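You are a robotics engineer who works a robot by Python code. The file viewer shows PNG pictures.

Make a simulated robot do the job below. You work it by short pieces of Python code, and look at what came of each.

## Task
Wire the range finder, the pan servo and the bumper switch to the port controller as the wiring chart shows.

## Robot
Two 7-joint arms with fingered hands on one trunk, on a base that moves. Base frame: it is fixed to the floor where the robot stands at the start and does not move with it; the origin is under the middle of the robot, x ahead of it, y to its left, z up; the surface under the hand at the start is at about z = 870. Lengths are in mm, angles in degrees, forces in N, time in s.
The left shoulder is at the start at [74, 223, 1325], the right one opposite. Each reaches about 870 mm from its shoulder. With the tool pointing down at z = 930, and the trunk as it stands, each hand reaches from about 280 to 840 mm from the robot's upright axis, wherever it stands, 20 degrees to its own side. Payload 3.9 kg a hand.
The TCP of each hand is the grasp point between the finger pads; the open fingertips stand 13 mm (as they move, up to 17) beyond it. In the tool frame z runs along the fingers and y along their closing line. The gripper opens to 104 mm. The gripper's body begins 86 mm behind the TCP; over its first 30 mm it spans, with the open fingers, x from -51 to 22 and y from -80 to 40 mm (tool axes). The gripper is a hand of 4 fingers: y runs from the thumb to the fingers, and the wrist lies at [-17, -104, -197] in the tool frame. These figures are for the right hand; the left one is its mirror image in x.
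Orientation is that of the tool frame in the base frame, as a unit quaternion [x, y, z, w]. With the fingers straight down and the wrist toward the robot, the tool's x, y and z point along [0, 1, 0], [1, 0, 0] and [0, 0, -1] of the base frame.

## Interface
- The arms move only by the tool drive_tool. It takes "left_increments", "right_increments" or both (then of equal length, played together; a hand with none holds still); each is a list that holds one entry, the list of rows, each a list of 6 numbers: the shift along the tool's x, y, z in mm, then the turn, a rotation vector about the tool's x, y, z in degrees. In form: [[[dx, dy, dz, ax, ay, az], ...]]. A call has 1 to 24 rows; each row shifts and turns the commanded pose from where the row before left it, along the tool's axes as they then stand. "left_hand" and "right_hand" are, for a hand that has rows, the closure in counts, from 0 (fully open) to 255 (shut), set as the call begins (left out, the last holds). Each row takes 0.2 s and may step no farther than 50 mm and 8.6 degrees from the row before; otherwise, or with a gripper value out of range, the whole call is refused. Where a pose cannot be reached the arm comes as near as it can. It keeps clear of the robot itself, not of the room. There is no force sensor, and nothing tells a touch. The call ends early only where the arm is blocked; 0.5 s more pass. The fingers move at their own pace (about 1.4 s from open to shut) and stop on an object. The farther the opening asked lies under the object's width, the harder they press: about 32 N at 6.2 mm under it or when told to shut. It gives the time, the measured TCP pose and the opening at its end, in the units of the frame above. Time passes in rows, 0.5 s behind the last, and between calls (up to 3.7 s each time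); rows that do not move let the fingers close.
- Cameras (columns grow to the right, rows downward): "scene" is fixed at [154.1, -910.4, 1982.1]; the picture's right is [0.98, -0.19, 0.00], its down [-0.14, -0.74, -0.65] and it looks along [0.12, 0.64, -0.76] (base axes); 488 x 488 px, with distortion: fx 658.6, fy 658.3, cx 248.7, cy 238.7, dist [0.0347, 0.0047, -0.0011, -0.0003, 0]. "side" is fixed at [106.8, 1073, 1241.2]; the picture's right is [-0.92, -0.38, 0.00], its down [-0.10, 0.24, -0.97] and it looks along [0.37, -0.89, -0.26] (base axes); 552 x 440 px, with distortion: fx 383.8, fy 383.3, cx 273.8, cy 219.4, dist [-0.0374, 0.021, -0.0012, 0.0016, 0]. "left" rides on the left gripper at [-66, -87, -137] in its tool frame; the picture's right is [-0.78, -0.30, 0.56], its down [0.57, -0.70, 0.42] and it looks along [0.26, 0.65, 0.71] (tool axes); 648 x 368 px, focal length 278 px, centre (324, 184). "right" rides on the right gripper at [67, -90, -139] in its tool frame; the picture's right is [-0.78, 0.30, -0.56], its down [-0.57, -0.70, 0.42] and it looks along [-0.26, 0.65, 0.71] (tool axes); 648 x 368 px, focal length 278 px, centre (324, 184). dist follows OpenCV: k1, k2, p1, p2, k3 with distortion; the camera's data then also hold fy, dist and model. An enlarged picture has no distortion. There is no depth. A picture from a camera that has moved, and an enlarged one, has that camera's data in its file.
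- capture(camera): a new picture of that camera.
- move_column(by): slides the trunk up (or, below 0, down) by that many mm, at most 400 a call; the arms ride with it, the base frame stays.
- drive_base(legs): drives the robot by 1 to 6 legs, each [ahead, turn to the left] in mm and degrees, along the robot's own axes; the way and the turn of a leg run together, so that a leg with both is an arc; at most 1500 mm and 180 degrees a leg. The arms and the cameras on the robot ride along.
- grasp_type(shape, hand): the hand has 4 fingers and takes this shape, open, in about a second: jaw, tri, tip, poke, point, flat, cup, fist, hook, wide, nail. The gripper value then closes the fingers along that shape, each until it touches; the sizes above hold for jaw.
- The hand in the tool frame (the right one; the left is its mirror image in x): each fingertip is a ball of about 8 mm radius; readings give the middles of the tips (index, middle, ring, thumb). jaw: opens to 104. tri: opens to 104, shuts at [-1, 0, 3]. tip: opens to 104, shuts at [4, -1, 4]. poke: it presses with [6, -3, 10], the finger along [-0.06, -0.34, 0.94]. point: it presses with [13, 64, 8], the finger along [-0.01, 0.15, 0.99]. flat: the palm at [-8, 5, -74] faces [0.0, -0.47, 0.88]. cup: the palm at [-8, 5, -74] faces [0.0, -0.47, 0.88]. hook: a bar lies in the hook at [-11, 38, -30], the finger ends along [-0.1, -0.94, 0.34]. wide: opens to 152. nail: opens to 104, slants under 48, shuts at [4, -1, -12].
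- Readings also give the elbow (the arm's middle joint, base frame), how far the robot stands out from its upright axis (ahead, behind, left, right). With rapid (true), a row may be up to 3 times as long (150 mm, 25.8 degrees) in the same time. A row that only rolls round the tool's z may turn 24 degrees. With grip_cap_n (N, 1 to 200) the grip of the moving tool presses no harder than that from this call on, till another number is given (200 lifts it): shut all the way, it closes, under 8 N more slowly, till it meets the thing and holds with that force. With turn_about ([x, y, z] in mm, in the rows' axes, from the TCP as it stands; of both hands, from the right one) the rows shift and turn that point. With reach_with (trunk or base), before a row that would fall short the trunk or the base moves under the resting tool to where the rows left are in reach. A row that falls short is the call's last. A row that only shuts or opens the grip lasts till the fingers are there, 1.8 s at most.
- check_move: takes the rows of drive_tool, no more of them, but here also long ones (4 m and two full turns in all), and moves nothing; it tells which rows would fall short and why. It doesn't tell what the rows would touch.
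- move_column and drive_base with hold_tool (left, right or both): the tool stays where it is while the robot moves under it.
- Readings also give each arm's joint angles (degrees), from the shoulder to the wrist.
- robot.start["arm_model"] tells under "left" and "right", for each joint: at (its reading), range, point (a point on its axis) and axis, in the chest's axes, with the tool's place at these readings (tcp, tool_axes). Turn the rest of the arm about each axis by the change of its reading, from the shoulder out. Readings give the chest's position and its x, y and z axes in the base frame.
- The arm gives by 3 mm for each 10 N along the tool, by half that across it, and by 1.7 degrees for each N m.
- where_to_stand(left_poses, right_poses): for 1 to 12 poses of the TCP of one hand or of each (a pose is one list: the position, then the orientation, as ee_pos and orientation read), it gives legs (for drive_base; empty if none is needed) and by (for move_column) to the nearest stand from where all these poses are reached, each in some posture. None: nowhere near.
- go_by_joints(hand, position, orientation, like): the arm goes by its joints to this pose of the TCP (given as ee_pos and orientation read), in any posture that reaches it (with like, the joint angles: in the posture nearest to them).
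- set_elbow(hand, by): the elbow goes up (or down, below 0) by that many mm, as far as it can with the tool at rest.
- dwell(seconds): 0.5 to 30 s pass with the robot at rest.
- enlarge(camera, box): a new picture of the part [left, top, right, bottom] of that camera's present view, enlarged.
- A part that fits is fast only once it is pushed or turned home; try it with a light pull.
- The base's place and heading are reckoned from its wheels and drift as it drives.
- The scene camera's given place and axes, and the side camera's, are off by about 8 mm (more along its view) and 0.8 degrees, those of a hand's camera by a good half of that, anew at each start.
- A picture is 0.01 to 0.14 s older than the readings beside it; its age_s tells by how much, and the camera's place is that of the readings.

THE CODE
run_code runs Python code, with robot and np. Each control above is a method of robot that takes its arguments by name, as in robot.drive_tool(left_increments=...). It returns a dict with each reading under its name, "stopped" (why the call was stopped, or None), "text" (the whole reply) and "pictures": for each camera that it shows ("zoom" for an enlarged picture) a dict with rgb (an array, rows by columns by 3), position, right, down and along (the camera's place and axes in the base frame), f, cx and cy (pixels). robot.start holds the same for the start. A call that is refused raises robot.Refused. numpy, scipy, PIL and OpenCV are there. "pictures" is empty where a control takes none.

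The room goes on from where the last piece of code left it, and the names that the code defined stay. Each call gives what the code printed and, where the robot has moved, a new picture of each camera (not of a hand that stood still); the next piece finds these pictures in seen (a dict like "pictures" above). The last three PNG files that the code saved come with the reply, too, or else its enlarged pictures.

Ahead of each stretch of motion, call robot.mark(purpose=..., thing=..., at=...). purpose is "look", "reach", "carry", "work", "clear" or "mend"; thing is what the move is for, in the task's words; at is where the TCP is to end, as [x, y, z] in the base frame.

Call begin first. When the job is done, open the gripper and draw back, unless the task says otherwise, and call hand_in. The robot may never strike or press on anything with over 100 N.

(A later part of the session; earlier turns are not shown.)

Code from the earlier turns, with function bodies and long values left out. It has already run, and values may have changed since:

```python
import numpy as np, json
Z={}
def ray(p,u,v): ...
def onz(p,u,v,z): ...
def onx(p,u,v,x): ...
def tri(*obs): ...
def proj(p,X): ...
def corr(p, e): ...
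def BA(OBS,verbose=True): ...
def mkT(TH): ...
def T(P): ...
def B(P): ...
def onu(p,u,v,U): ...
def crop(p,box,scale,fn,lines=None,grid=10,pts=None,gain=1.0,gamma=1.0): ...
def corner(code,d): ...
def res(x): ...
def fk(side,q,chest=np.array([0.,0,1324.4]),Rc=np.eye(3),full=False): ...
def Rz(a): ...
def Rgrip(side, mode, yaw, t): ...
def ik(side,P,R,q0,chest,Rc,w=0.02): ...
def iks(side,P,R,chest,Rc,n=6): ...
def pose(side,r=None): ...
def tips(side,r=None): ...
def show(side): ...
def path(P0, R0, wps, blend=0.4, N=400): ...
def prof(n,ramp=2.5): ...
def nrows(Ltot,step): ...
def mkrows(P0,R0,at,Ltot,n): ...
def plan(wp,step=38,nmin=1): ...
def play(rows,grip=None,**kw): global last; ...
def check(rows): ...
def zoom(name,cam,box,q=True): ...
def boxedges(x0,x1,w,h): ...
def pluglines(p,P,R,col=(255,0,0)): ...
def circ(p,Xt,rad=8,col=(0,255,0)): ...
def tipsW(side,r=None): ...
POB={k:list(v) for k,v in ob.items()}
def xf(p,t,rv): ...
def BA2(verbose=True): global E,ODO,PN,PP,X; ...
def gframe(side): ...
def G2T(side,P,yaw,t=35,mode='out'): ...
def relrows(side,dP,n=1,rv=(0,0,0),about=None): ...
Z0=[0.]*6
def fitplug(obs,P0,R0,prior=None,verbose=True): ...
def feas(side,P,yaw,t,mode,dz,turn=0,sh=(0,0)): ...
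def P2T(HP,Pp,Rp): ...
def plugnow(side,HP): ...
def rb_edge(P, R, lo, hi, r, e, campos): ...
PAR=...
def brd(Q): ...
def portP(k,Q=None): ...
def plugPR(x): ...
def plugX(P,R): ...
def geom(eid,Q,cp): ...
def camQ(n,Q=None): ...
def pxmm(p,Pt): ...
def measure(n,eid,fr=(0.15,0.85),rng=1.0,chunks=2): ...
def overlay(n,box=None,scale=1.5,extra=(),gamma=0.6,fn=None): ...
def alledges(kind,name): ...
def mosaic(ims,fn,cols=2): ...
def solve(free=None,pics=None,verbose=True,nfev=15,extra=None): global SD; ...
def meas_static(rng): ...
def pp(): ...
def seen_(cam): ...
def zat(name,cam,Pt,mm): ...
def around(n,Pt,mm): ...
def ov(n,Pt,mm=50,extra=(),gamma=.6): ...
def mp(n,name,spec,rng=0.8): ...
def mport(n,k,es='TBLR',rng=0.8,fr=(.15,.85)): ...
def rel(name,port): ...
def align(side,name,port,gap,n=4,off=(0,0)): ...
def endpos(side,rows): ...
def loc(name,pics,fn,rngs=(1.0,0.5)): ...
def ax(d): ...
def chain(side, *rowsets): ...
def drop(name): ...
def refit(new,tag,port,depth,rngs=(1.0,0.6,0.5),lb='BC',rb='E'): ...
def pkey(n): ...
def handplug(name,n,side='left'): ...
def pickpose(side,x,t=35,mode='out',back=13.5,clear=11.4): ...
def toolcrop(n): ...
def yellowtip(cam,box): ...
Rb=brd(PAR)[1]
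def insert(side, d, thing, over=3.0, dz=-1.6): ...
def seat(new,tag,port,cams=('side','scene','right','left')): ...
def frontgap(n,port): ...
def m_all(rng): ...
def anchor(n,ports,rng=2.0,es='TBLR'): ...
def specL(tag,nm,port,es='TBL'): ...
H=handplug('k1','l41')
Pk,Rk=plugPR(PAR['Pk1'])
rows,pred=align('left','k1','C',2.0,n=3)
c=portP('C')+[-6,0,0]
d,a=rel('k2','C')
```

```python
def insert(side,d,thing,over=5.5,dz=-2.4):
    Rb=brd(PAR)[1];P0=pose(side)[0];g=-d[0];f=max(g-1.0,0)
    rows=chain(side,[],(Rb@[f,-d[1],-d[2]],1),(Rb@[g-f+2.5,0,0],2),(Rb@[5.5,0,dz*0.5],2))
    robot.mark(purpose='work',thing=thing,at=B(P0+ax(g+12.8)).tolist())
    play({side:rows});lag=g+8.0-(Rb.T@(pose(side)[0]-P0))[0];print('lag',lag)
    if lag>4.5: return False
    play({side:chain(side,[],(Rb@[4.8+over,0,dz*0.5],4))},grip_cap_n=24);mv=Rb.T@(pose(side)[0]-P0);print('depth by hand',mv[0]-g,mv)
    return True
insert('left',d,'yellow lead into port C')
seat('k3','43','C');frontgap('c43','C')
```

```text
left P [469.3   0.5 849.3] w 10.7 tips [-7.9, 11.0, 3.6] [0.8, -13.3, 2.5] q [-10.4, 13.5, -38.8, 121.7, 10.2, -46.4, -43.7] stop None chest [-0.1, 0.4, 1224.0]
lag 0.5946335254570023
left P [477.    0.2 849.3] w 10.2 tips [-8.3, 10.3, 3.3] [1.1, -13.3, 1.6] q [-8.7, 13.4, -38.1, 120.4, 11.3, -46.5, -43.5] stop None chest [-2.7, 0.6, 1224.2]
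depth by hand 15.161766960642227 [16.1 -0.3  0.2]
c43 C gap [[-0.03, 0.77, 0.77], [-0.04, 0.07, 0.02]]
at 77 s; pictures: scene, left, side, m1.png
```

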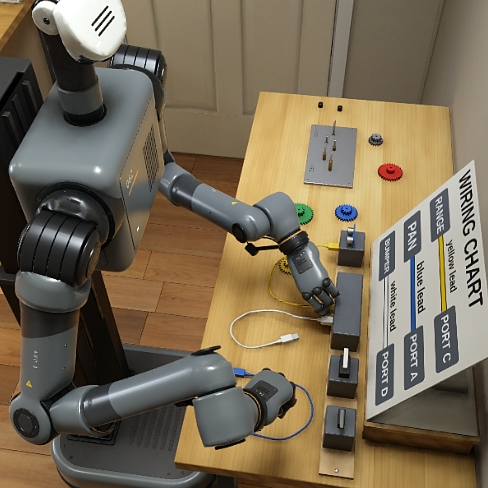

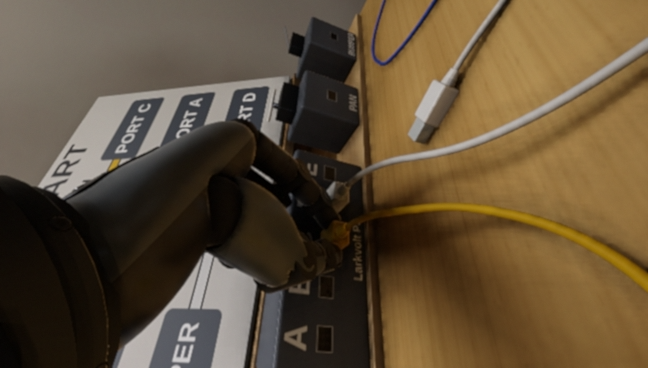

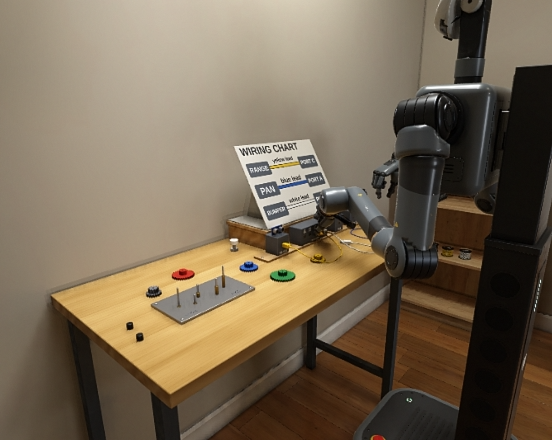

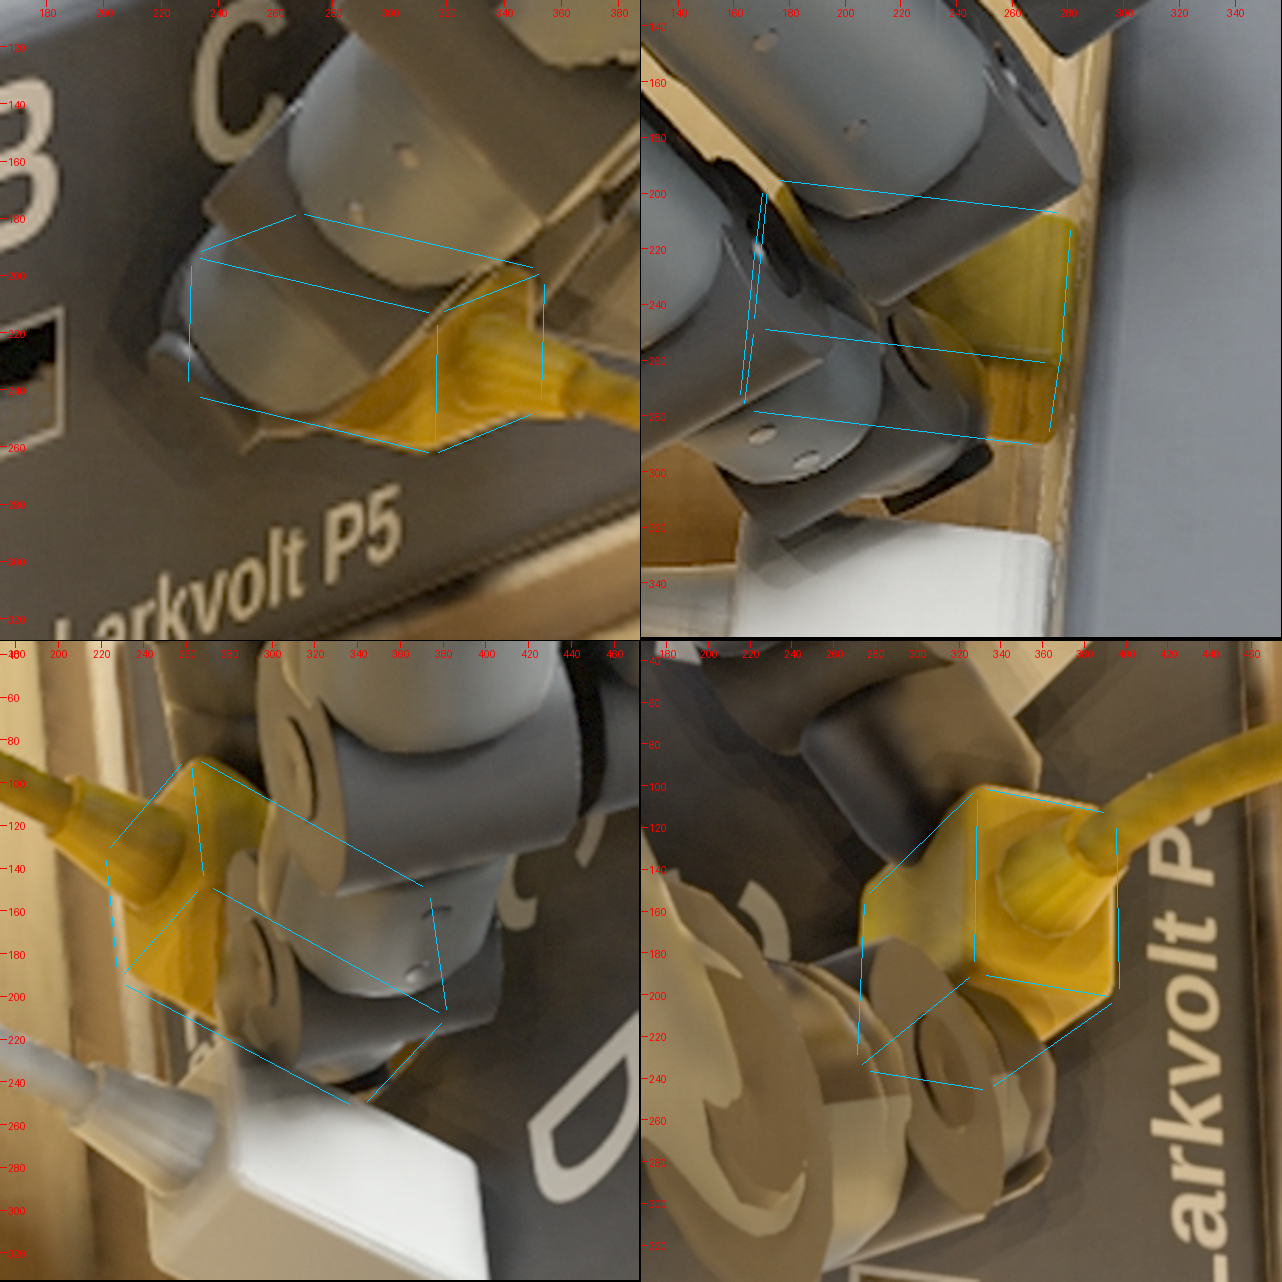

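```python
robot.mark(purpose='work',thing='yellow lead in port C, light pull',at=B(pose('left')[0]).tolist())
play({'left':relrows('left',ax(-6.0)+[0,0,1.5],3)});zat('c44','scene',portP('C')+[-8,0,0],105);frontgap('c44','C')
for dz in (0,60,120,160):
    for t in (30,):
        feas('right',(312,-279,811),-180,t,'out',dz)
        feas('right',(316,-159,811),-180,t,'out',dz)
        feas('right',(316,-159,811),-155,t,'out',dz)
        feas('right',(474,59,845),0,t,'out',dz)
c=np.array([305,-279,806.]);zat('r44','right',c,70);zat('r45','right',np.array([310,-159,806.]),70)
mosaic([ov('c44',portP('C')+[-4,0,0],30),ov('r44',c,60),ov('r45',np.array([310,-159,806.]),60)],'m1.png',cols=3)
```

```text
left P [475.2   0.6 848.2] w 8.8 tips [-8.1, 11.0, 3.4] [0.3, -11.8, 1.9] q [-9.4, 13.5, -38.4, 120.9, 10.7, -46.2, -43.5] stop None chest [-0.1, -0.4, 1222.5]
c44 C gap [[-0.03, 0.83, 0.83], [0.02, 0.02, 0.07]]
right out (312, -279, 811) -180 t 30 dz 0 turn 0 [  -3.  -18.    2.   79.  -59. -113.   94.] err 0.0 0.0
right out (316, -159, 811) -180 t 30 dz 0 turn 0 [  -9.  -21.  -16.   79.  -54. -113.  107.] err 15.6 9.6
right out (316, -159, 811) -155 t 30 dz 0 turn 0 [ -10.  -17.  -25.   76.  -59. -113.   95.] err 0.0 0.0
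right out (474, 59, 845) 0 t 30 dz 0 turn 0 [  9.  22. -58.  98.   1. -32. -13.] err 0.0 0.0
right out (312, -279, 811) -180 t 30 dz 60 turn 0 [  -0.   -9.   -5.   67.  -43. -112.  106.] err 0.0 0.0
right out (316, -159, 811) -180 t 30 dz 60 turn 0 [   3.  -21.   -8.   58.  -47. -113.  117.] err 3.4 1.3
right out (316, -159, 811) -155 t 30 dz 60 turn 0 [  -4.  -12.  -30.   64.  -46. -111.  106.] err 0.0 0.0
right out (474, 59, 845) 0 t 30 dz 60 turn 0 [  7.  17. -57.  86.  -2. -23. -14.] err 0.0 0.0
right out (312, -279, 811) -180 t 30 dz 120 turn 0 [   6.   -6.   -7.   50.  -34. -104.  115.] err 0.0 0.0
right out (316, -159, 811) -180 t 30 dz 120 turn 0 [  14.  -15.  -14.   38.  -29. -107.  129.] err 0.0 0.0
right out (316, -159, 811) -155 t 30 dz 120 turn 0 [   4.  -12.  -29.   46.  -39. -103.  115.] err 0.0 0.0
right out (474, 59, 845) 0 t 30 dz 120 turn 0 [  7.  10. -55.  70.  -4. -13. -17.] err 0.0 0.0
right out (312, -279, 811) -180 t 30 dz 160 turn 0 [ 14.  -4. -12.  33. -25. -96. 123.] err 0.0 0.0
right out (316, -159, 811) -180 t 30 dz 160 turn 0 [ 30.  -9. -65.  17.  33. -95. 142.] err 0.0 0.0
right out (316, -159, 811) -155 t 30 dz 160 turn 0 [ 14. -14. -31.  27. -30. -94. 123.] err 0.0 0.0
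right out (474, 59, 845) 0 t 30 dz 160 turn 0 [  8.   4. -52.  57.  -4.  -5. -20.] err 0.0 0.0
at 78 s; pictures: scene, side, m1.png
```

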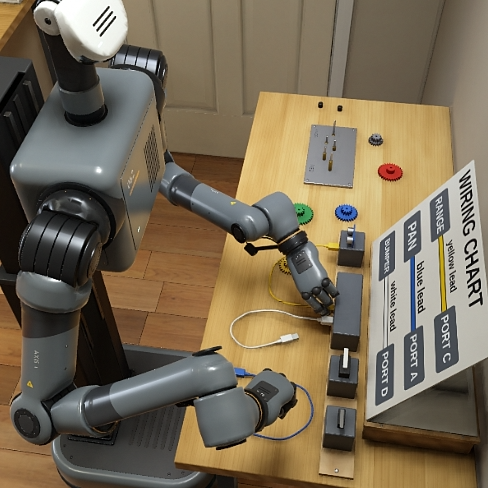

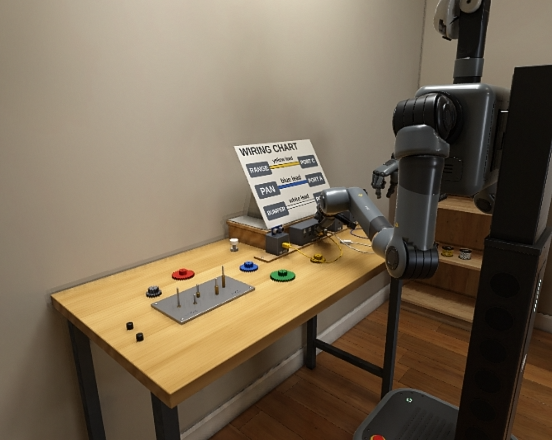

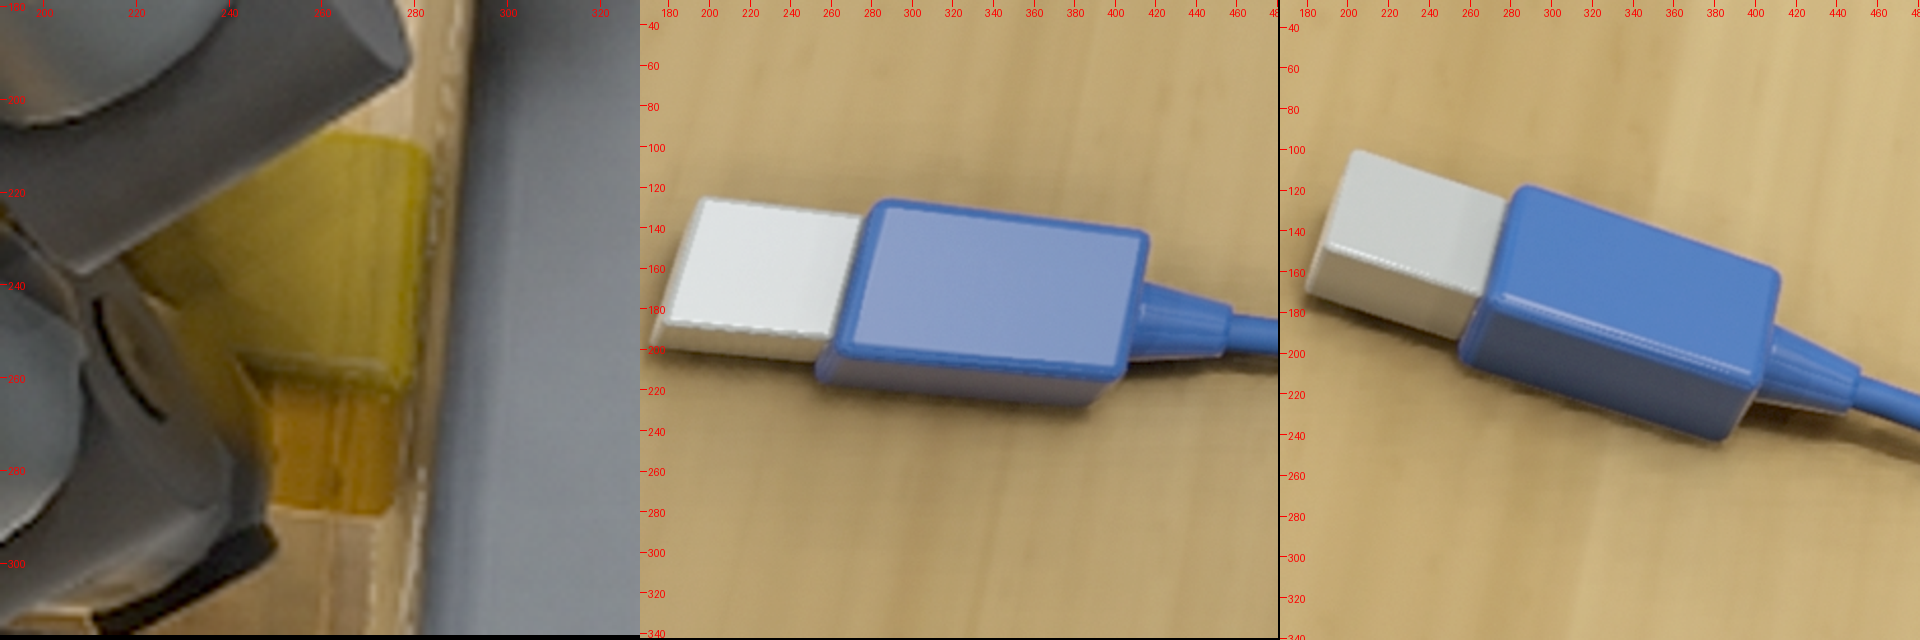

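```python
P,R=pose('left');cp=P+R@[-66,-87,-137]
zat('s46','side',cp,110);zat('c46','scene',cp,130);kn=P+[10,-20,35];zat('s47','side',kn,110);zat('c47','scene',kn,110);zat('r47','right',kn,110)
def ovp(n,c,mm):
    b,s=around(n,c,mm);return crop(Z[n],b,s,'',pts=proj(camQ(n),B(c)),grid=20,gamma=.5)
mosaic([ovp('s46',cp,100),ovp('c46',cp,100),ovp('s47',kn,90),ovp('c47',kn,90),ovp('r47',kn,90)],'m1.png',cols=3);print(cp,P)
```

```text
[321.8  62.6 905.6] [475.2   0.6 848.2]
at 78 s; pictures: m1.png
```

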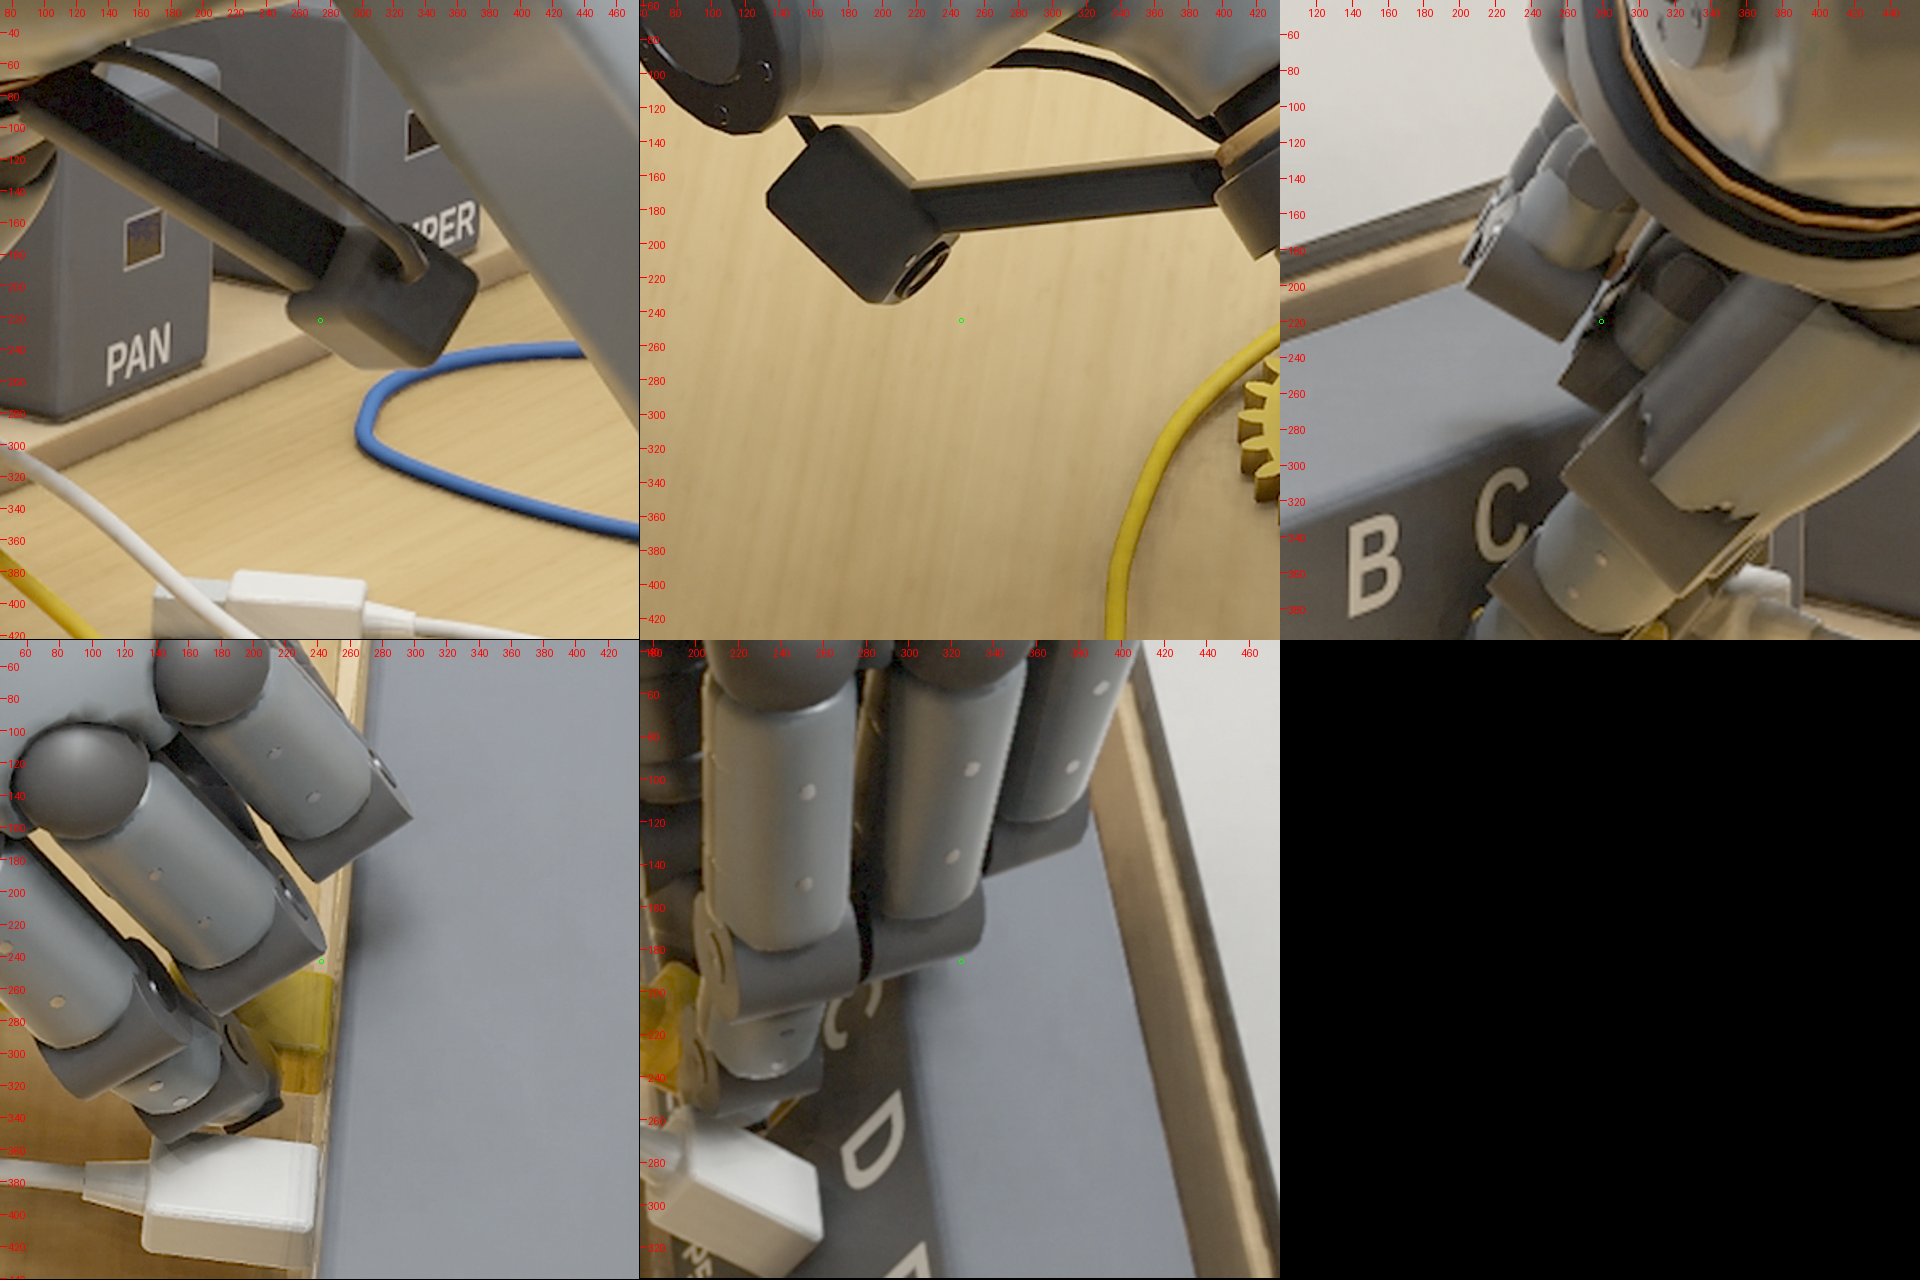

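```python
P,R=pose('left')
Xc=T(tri((camQ('s46'),311,206),(camQ('c46'),186,182))[0]);camT=R.T@(Xc-P);print('cam body',Xc,camT)
pts={}
for k,o in dict(midPIP=[('c47',245,237),('r47',333,177)],midPIP2=[('c47',245,237),('s47',256,254)],ringPIP=[('c47',299,153),('r47',384,127),('s47',204,201)]).items():
    Xk,e=tri(*[(camQ(n),u,v) for n,u,v in o]);pts[k]=R.T@(T(Xk)-P);print(k,T(Xk)-portP('C'),e)
mm_=np.array([-1,1,1])
for t in (35,31,28):
    Pt,Rt=G2T('right',portP('PAN')+[-15,0,5],0,t)
    print(t,{k:(Pt+Rt@(v*mm_)-portP('PAN')).round(1).tolist() for k,v in pts.items()})
    for pin in ((312,-279,811),(316,-159,811)):
        Pt,Rt=G2T('right',pin,-180,t);print('   camera',Pt+Rt@(camT*mm_))
POB['b2']=[('r44','nFRT',195,125),('r44','nFLT',177,186),('r44','bRRT',418,141),('r44','bRLB',388,230),('c2','nFRT',115,385),('c2','nFLT',109,416),('c2','bRRT',234,395),('c2','bRLB',226,456)]
POB['b1']=[('r45','nFRT',203,100),('r45','nFLT',188,147),('r45','bRRT',415,157),('r45','bRLB',385,245),('c2','nFRT',195,46),('c2','nFLT',188,76),('c2','bRRT',306,55),('c2','bRLB',298,111)]
PAR['Pb2']=np.array([297,-279,806,180,0,0.]);PAR['Pb1']=np.array([301,-159,806,180,0,0.]);PAR[('N',pkey('r44'))]=np.zeros(6)
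zoom('r45b','right',[300,150,380,215]);anchor('r45b',['PAN'],2.0)
solve(['Pb1','Pb2',('N',pkey('r44'))],pics={'r44','r45','c2','r45b'});print(PAR['Pb1'],PAR['Pb2'],PAR[('N',pkey('r44'))])
```

```text
cam body [304.4  74.3 915.6] [ -70.  -100.3 -155.5]
midPIP [ -3.3 -18.6  46.9] [0.4 0.4]
midPIP2 [ -2.2 -10.5  35.7] [0.4 0.4]
ringPIP [ 8.   1.2 54.6] [0.9 5.  4.4]
35 {'midPIP': [-4.5, 23.2, 47.4], 'midPIP2': [-3.0, 14.6, 36.6], 'ringPIP': [7.7, 4.3, 56.2]}
   camera [ 477.6 -200.7  886.2]
   camera [481.6 -80.7 886.2]
31 {'midPIP': [-1.5, 23.2, 46.6], 'midPIP2': [-0.8, 14.6, 35.7], 'ringPIP': [11.2, 4.3, 54.5]}
   camera [ 472.  -200.7  897.6]
   camera [476.  -80.7 897.6]
28 {'midPIP': [0.6, 23.2, 45.8], 'midPIP2': [0.8, 14.6, 34.9], 'ringPIP': [13.8, 4.3, 53.0]}
   camera [ 467.2 -200.7  905.8]
   camera [471.2 -80.7 905.8]
med res 0.18 n 42 outliers []
[ 300.2 -155.6  804.9  178.6    0.     1.5] [ 295.3 -275.9  804.5  179.    -1.9    5.3] [ 0.3  0.4  0.2  0.  -0.  -0. ]
at 78 s; pictures: 335_zoom.png
```

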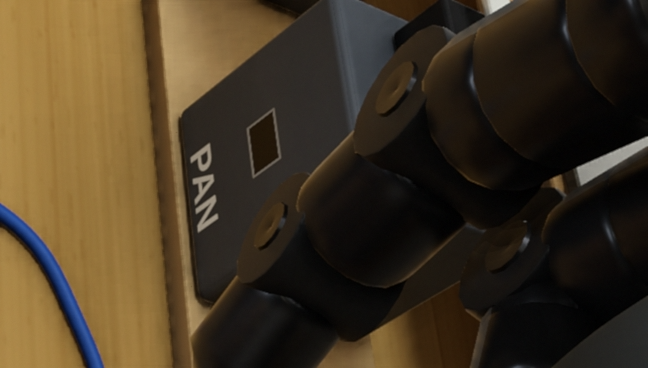

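```python
del POB['b1'],POB['b2']
P,R=pose('left')
wp=[(P+[-14,3,26],R),(P+[-40,30,70],R),G2T('left',(390,255,955),0,8)]
rows=plan({'left':wp},step=35);check(rows)
robot.mark(purpose='clear',thing='yellow lead in port C',at=B(wp[-1][0]).tolist())
play({'left':[Z0]*2},grip={'left':214})
play(plan({'left':wp},step=35))
robot.mark(purpose='reach',thing='blue lead',at=B([310,-276,816]).tolist())
last=robot.move_column(by=220,hold_tool='both');print(last['text'])
y=PAR['Pb2'].copy();y[2]=805.8;y[3]=-181;pin=y[:3]+Rz(y[3])@[-15,0,5]
wpR=[G2T('right',(370,-285,925),-90,10),G2T('right',pin+[8,0,75],-165,25),G2T('right',pin+[0,0,25],y[3],31)]
check(plan({'right':wpR},step=42))
zat('c48','scene',portP('C')+[-12,-15,0],110);frontgap('c48','C');frontgap('c48','D')
```

```text
12 rows: every row is in reach
left fingertips at the last pose, as now bent (base frame): [[447.0, 99.0, 954.0], [459.0, 117.0, 1016.0], [477.0, 118.0, 1025.0], [457.0, 122.0, 956.0]]
left P [475.3   0.9 848.9] w 17.4 tips [-7.8, 14.1, 2.7] [2.0, -15.8, 3.1] q [-9.5, 13.6, -38.4, 121.0, 10.7, -46.3, -43.5] stop None chest [-0.2, 0.0, 1222.4]
left P [406.7 175.1 945.3] w 18.0 tips [-8.2, 14.7, 4.8] [0.0, -17.0, 2.7] q [98.0, 103.7, -140.0, 144.5, 23.4, -6.4, 21.5] stop None chest [0.9, 1.0, 1226.3]
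t: 88.6
left_ee_pos: [441.3, 30.7, 944.9]
left_orientation: [0.989, -0.007, 0.137, 0.063]
left_width: 18.0
left_shape: tip
left_fingertips: [[-8.2, 14.7, 4.8], [10.9, -4.2, -45.6], [30.1, -6.7, -53.7], [0.0, -17.0, 2.7]]
left_joint angles: [16.7, 70.7, -74.7, 107.5, -14.0, -1.6, 36.7]
left_elbow: [290.2, 409.4, 1333.9]
right_ee_pos: [267.1, -408.4, 935.6]
right_orientation: [0.385, 0.922, 0.026, 0.043]
right_width: 35.4
right_shape: tip
right_fingertips: [[9.1, 24.2, 4.5], [-11.2, -2.7, -45.5], [-30.0, -6.9, -52.7], [-0.7, -25.9, 3.5]]
right_joint angles: [-17.8, 18.5, 6.8, 108.4, 59.2, -76.0, -74.8]
right_elbow: [-100.5, -301.5, 1179.0]
trunk travel left (down, up): [-897.0, 43.0]
robot x, y, heading: [0.9, -0.7, -19.2]
stands out: [447.0, 242.0, 550.0, 461.0]
chest position: [-0.8, -0.1, 1443.9]
chest axes: [[0.9437, -0.3307, 0.0], [0.3307, 0.9437, 0.0], [0.0, 0.0, 1.0]]
26 rows: every row is in reach
right fingertips at the last pose, as now bent (base frame): [[191.0, -386.0, 839.0], [216.0, -361.0, 886.0], [210.0, -348.0, 902.0], [213.0, -341.0, 836.0]]
c48 C gap [[0.09, 0.04, 0.15], [0.25, 0.25, 0.31]]
c48 D gap [[0.05, 0.16, 0.16], [0.82, 0.93, 0.32]]
at 89 s; pictures: scene, left, side, 341_zoom.png
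```

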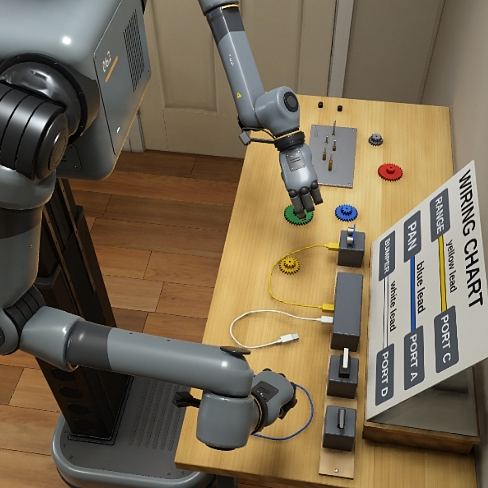

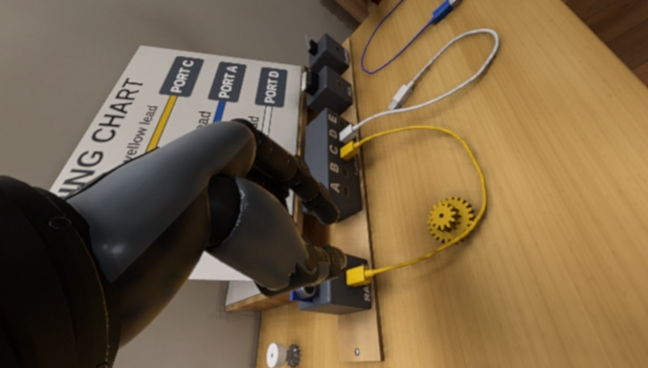

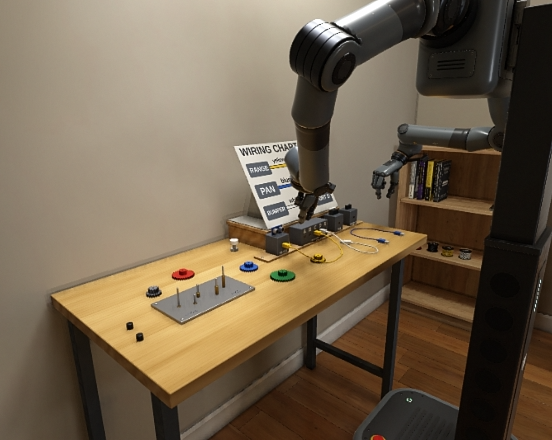

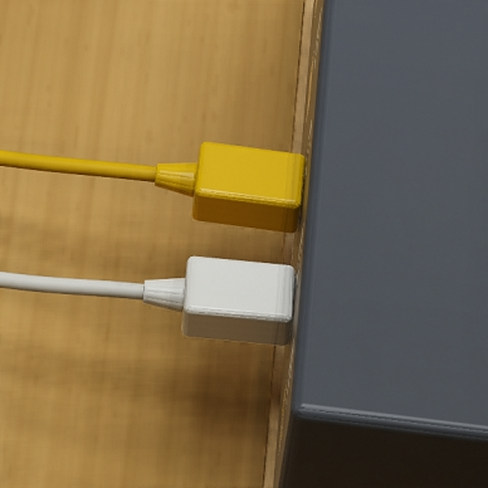

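```python
wpL=[G2T('left',(400,290,960),-5,10)]
rows=plan({'right':wpR,'left':wpL},step=42);check(rows)
robot.mark(purpose='reach',thing='blue lead',at=B(wpR[-1][0]).tolist())
play(rows,grip={'right':192});print(wpR[-1][0],[l for l in last['text'].split('\n') if 'reach' in l])
c=y[:3];PAR['Pb2']=y.copy();zat('r49','right',c+[10,0,0],60);zat('s49','side',c,80);zat('c49','scene',c,110);ex=alledges('nose','b2')+alledges('body','b2')
zoom('c50','scene',[265,240,315,290])
mosaic([ov(n,c+[8,0,4],60,extra=ex) for n in ['r49','s49','c49']]+[ov('c50',T(PAR['XgY']),70),ov('c4',T(PAR['XgY']),70)],'m1.png',cols=3)
```

```text
26 rows: every row is in reach
left fingertips at the last pose, as now bent (base frame): [[468.0, 126.0, 959.0], [482.0, 147.0, 1010.0], [500.0, 149.0, 1021.0], [480.0, 157.0, 959.0]]
right fingertips at the last pose, as now bent (base frame): [[191.0, -386.0, 839.0], [216.0, -361.0, 886.0], [210.0, -348.0, 902.0], [213.0, -341.0, 836.0]]
right P [ 308.2 -275.9  843.7] w 25.9 tips [8.0, 19.4, 4.2] [-0.1, -21.2, 3.0] q [3.5, -0.8, -17.2, 60.2, -23.9, -112.6, 116.6] stop None chest [0.2, -0.3, 1444.6]
left P [404.  290.4 963.9] w 18.0 tips [-8.2, 14.7, 4.8] [0.0, -17.0, 2.7] q [27.4, 83.8, -83.8, 98.8, -15.6, 23.1, 44.0] stop None chest [0.2, -0.3, 1444.6]
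[ 308.3 -276.3  840.4] []
at 96 s; pictures: scene, right, left, side, m1.png
```

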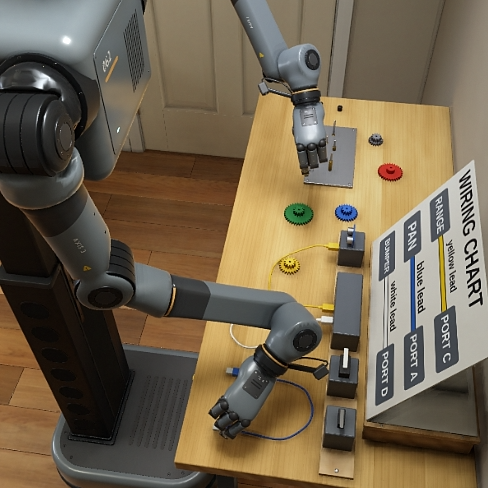

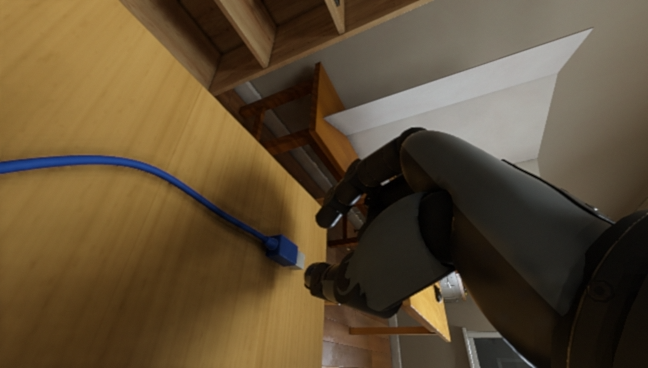

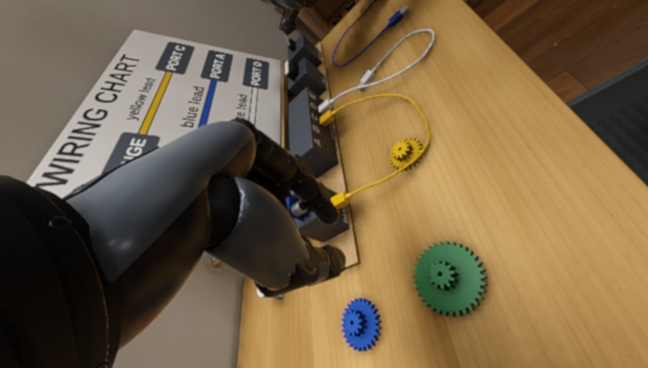

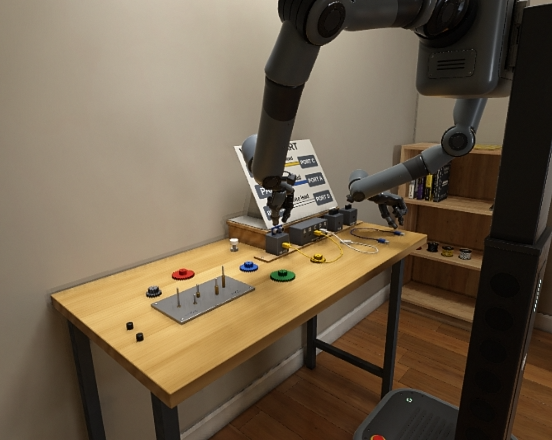

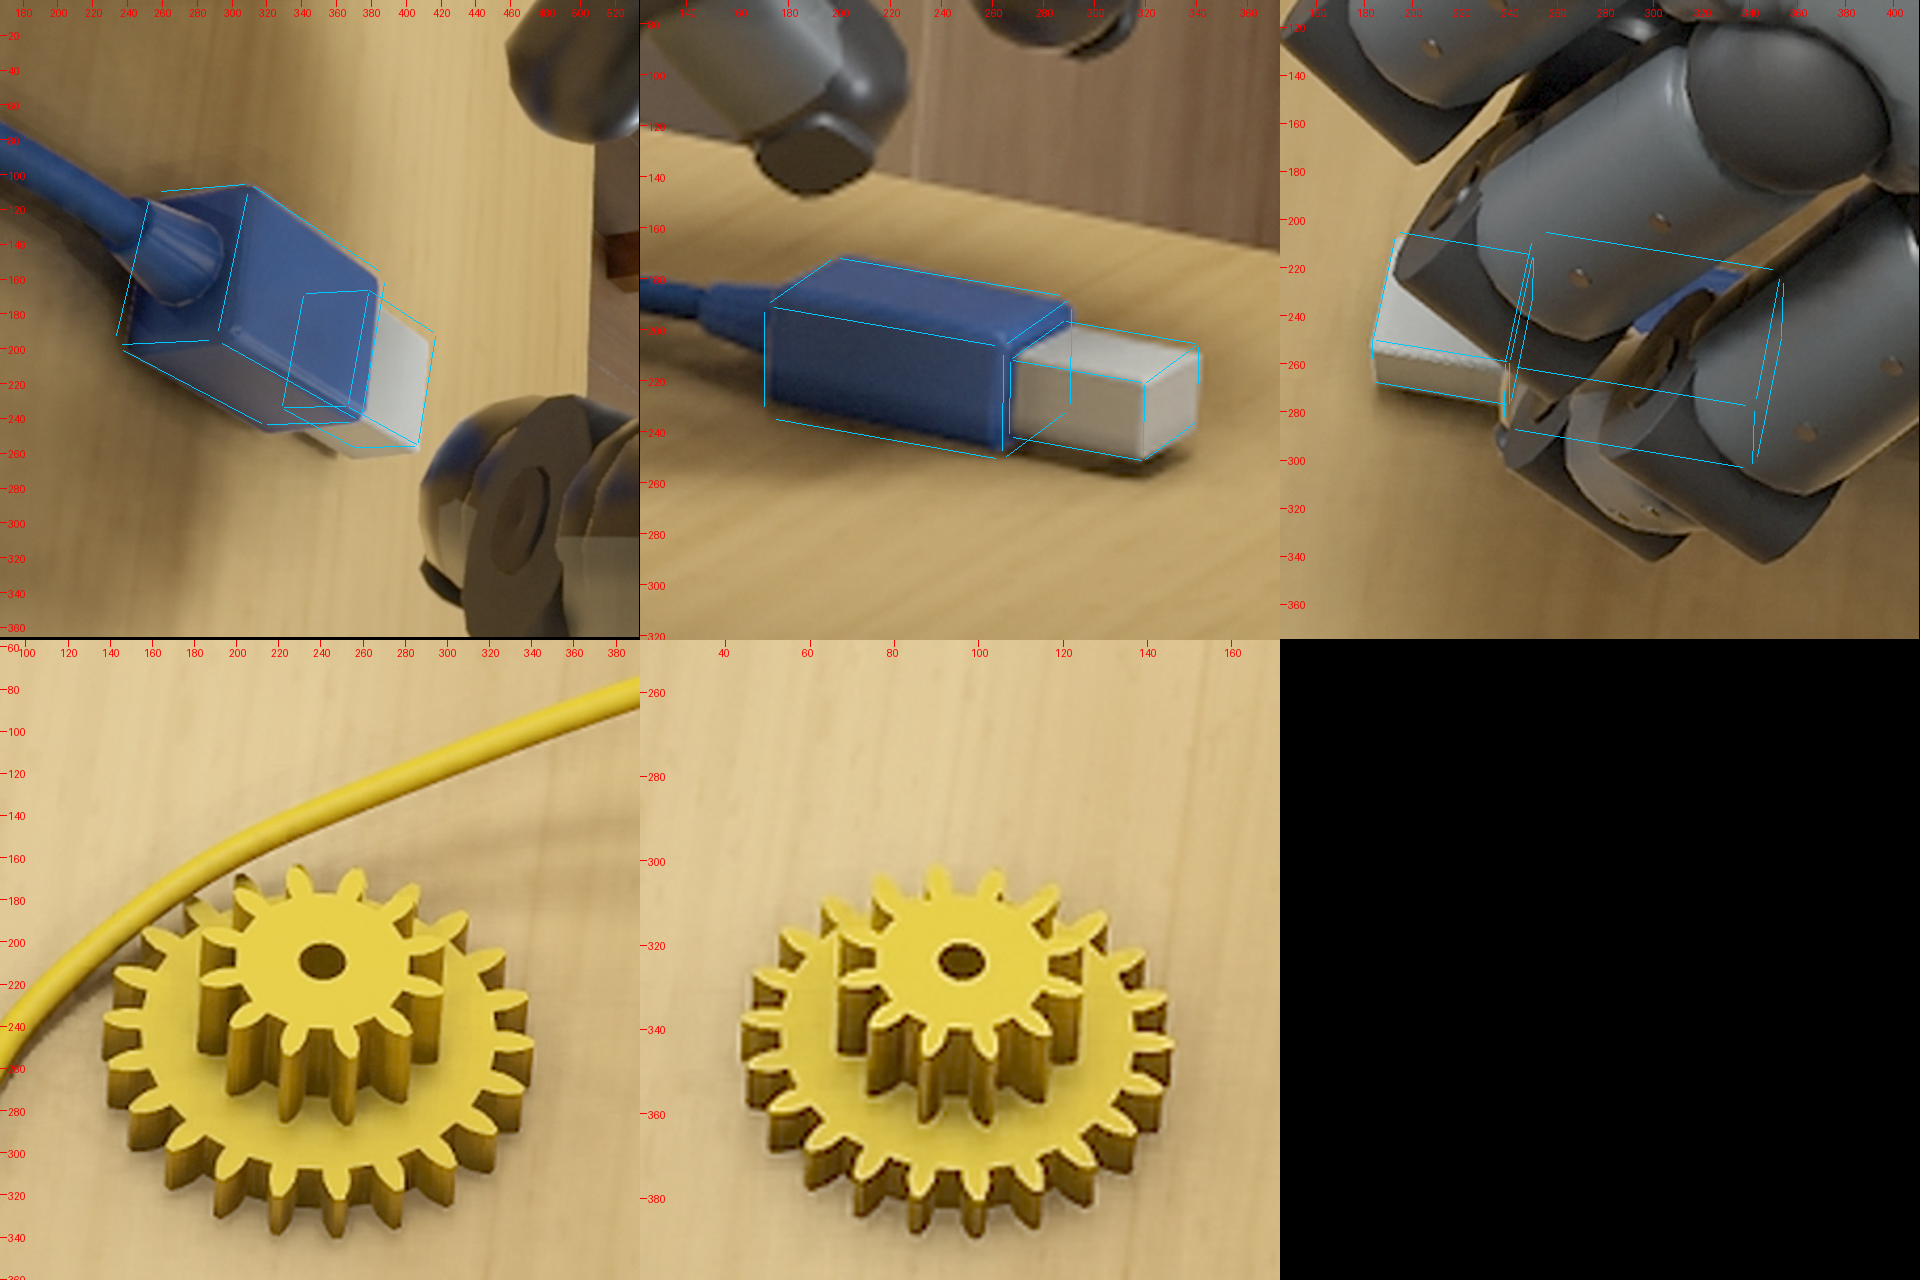

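```python
def m_all(rng):
    mp('r49','b2','bLT bFT bRB bKB:.05,.4 nFT nLT:.4,.9 nRB:.6,.95',rng);mp('s49','b2','nFL nFB nFT nLT:.4,.9 nRB bLT bRB',rng);mp('c49','b2','nFT:.1,.6 nLB nFL',rng)
PAR[('N',pkey('r49'))]=np.zeros(6);loc('b2',{'r49','s49','c49'},m_all,(1.0,0.6));print(PAR['Pb2'],T(PAR[('N',pkey('r49'))][:3]))
y=PAR['Pb2'].copy();y[2]=805.9
tg=pickpose('right',y,t=31,back=15,clear=10.4)
rows=plan({'right':[(tg[0]+[0,0,1.0],tg[1])]},step=12);check(rows)
robot.mark(purpose='reach',thing='blue lead',at=B(tg[0]).tolist())
play(rows);print(tg[0],tipsW('right')[[0,3]])
zat('r51','right',c+[12,0,0],50);zat('s51','side',c+[8,0,0],75)
mosaic([ov(n,c+[12,0,4],50,extra=ex) for n in ['r51','s51']],'m1.png')
```

```text
med res 0.92 n 34 outliers [(('c49', ('nose', 'b2', 'FT')), [-4.7, 1.1]), (('r49', ('nose', 'b2', 'FT')), [2.6, 4.0])]
sd [0.06, 0.08, 0.04, 0.26, 0.23, 0.53]
[ 295.4 -276.2  805.8 -181.8   -0.    -1.6] [ 0.2 -0.7  0.4]
tips at pick [[ 307.3 -297.8  812.4]
 [ 312.5 -256.7  810.3]]
4 rows: every row is in reach
right fingertips at the last pose, as now bent (base frame): [[192.0, -382.0, 813.0], [217.0, -361.0, 861.0], [210.0, -349.0, 877.0], [210.0, -346.0, 811.0]]
right P [ 307.2 -276.4  817.7] w 25.9 tips [8.0, 19.4, 4.2] [-0.1, -21.2, 3.0] q [7.1, -1.4, -16.4, 51.3, -22.0, -108.2, 119.6] stop None chest [-0.9, 0.5, 1445.8]
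[ 308.3 -276.8  816.5] [[ 306.2 -297.4  813.6]
 [ 311.4 -256.3  811.5]]
at 98 s; pictures: scene, right, side, m1.png
```

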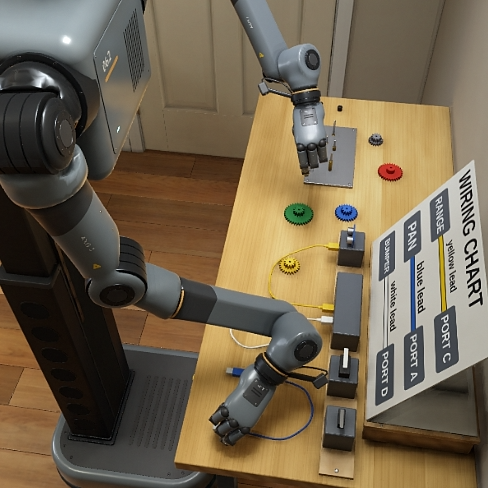

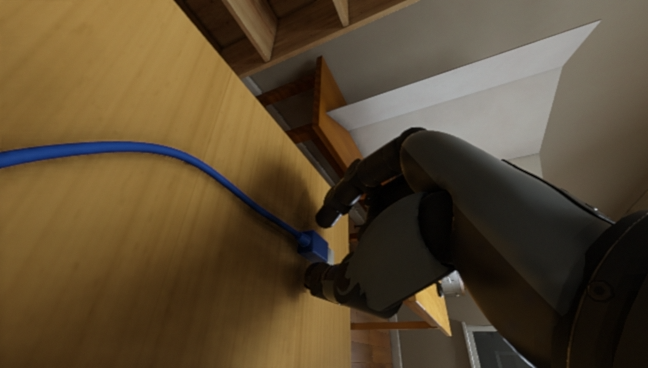

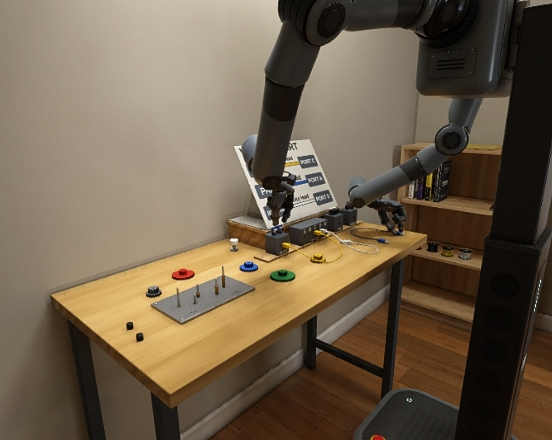

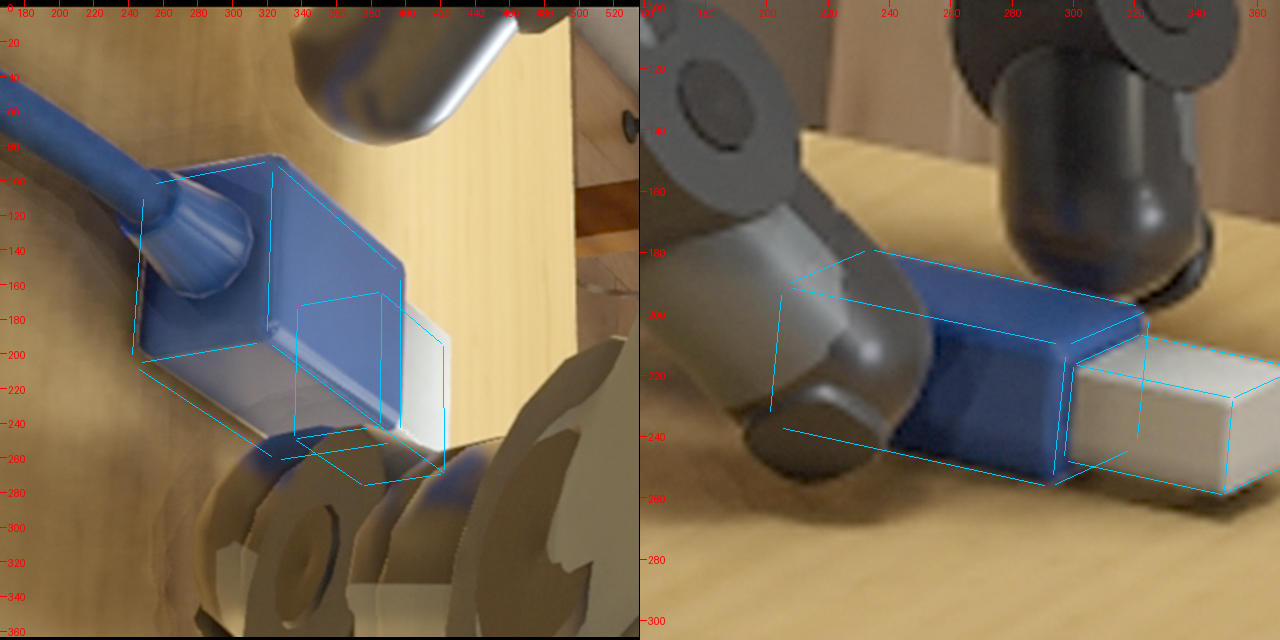

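```python
robot.mark(purpose='reach',thing='blue lead',at=B(tg[0]).tolist())
play({'right':relrows('right',[1.0,-0.6,-2.0],1)});print(tipsW('right')[[0,3]])
play({'right':[Z0]*3},grip={'right':255},grip_cap_n=20);print(tipsW('right')[[0,3]])
P,R=pose('right');Pp,Rp=plugPR(y);HR=(R.T@(Pp-P),R.T@Rp);print(HR[0],np.round(HR[1],2).tolist())
goal=P2T(HR,portP('A')+ax(-PAR['pd'][0]-14)+[0,0,1],Rb)
wp=[(P+[0,0,30],R),G2T('right',(365,-270,915),-140,22),G2T('right',(420,-170,1000),-75,20),G2T('right',(430,-20,960),-10,28),P2T(HR,portP('A')+[-42,0,22],Rb),goal]
rows=plan({'right':wp},step=38);check(rows)
zat('r52','right',c+[12,0,0],50);zat('s52','side',c+[8,0,0],75)
mosaic([ov(n,c+[12,0,4],50,extra=ex) for n in ['r52','s52']],'m1.png')
```

```text
right P [ 307.4 -277.5  816.9] w 25.9 tips [8.0, 19.4, 4.2] [-0.7, -21.0, 2.7] q [7.6, -1.4, -16.3, 50.4, -21.7, -107.7, 119.6] stop None chest [-1.2, 0.9, 1445.8]
[[ 306.4 -298.5  812.7]
 [ 311.2 -257.4  811.3]]
right P [ 308.3 -277.6  815.8] w 12.3 tips [7.5, 11.0, 4.4] [-2.5, -12.6, 2.0] q [7.7, -1.4, -16.3, 50.1, -21.7, -107.6, 119.8] stop None chest [-0.9, 0.4, 1445.8]
[[ 309.1 -290.5  810.3]
 [ 308.7 -264.9  813.1]]
[-6.1  0.4 15.1] [[-0.82, 0.31, -0.48], [0.24, 0.95, 0.2], [0.52, 0.05, -0.86]]
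33 rows: every row is in reach
right fingertips at the last pose, as now bent (base frame): [[448.0, -79.0, 845.0], [423.0, -94.0, 902.0], [430.0, -106.0, 917.0], [440.0, -104.0, 847.0]]
at 100 s; pictures: scene, right, side, m1.png
```

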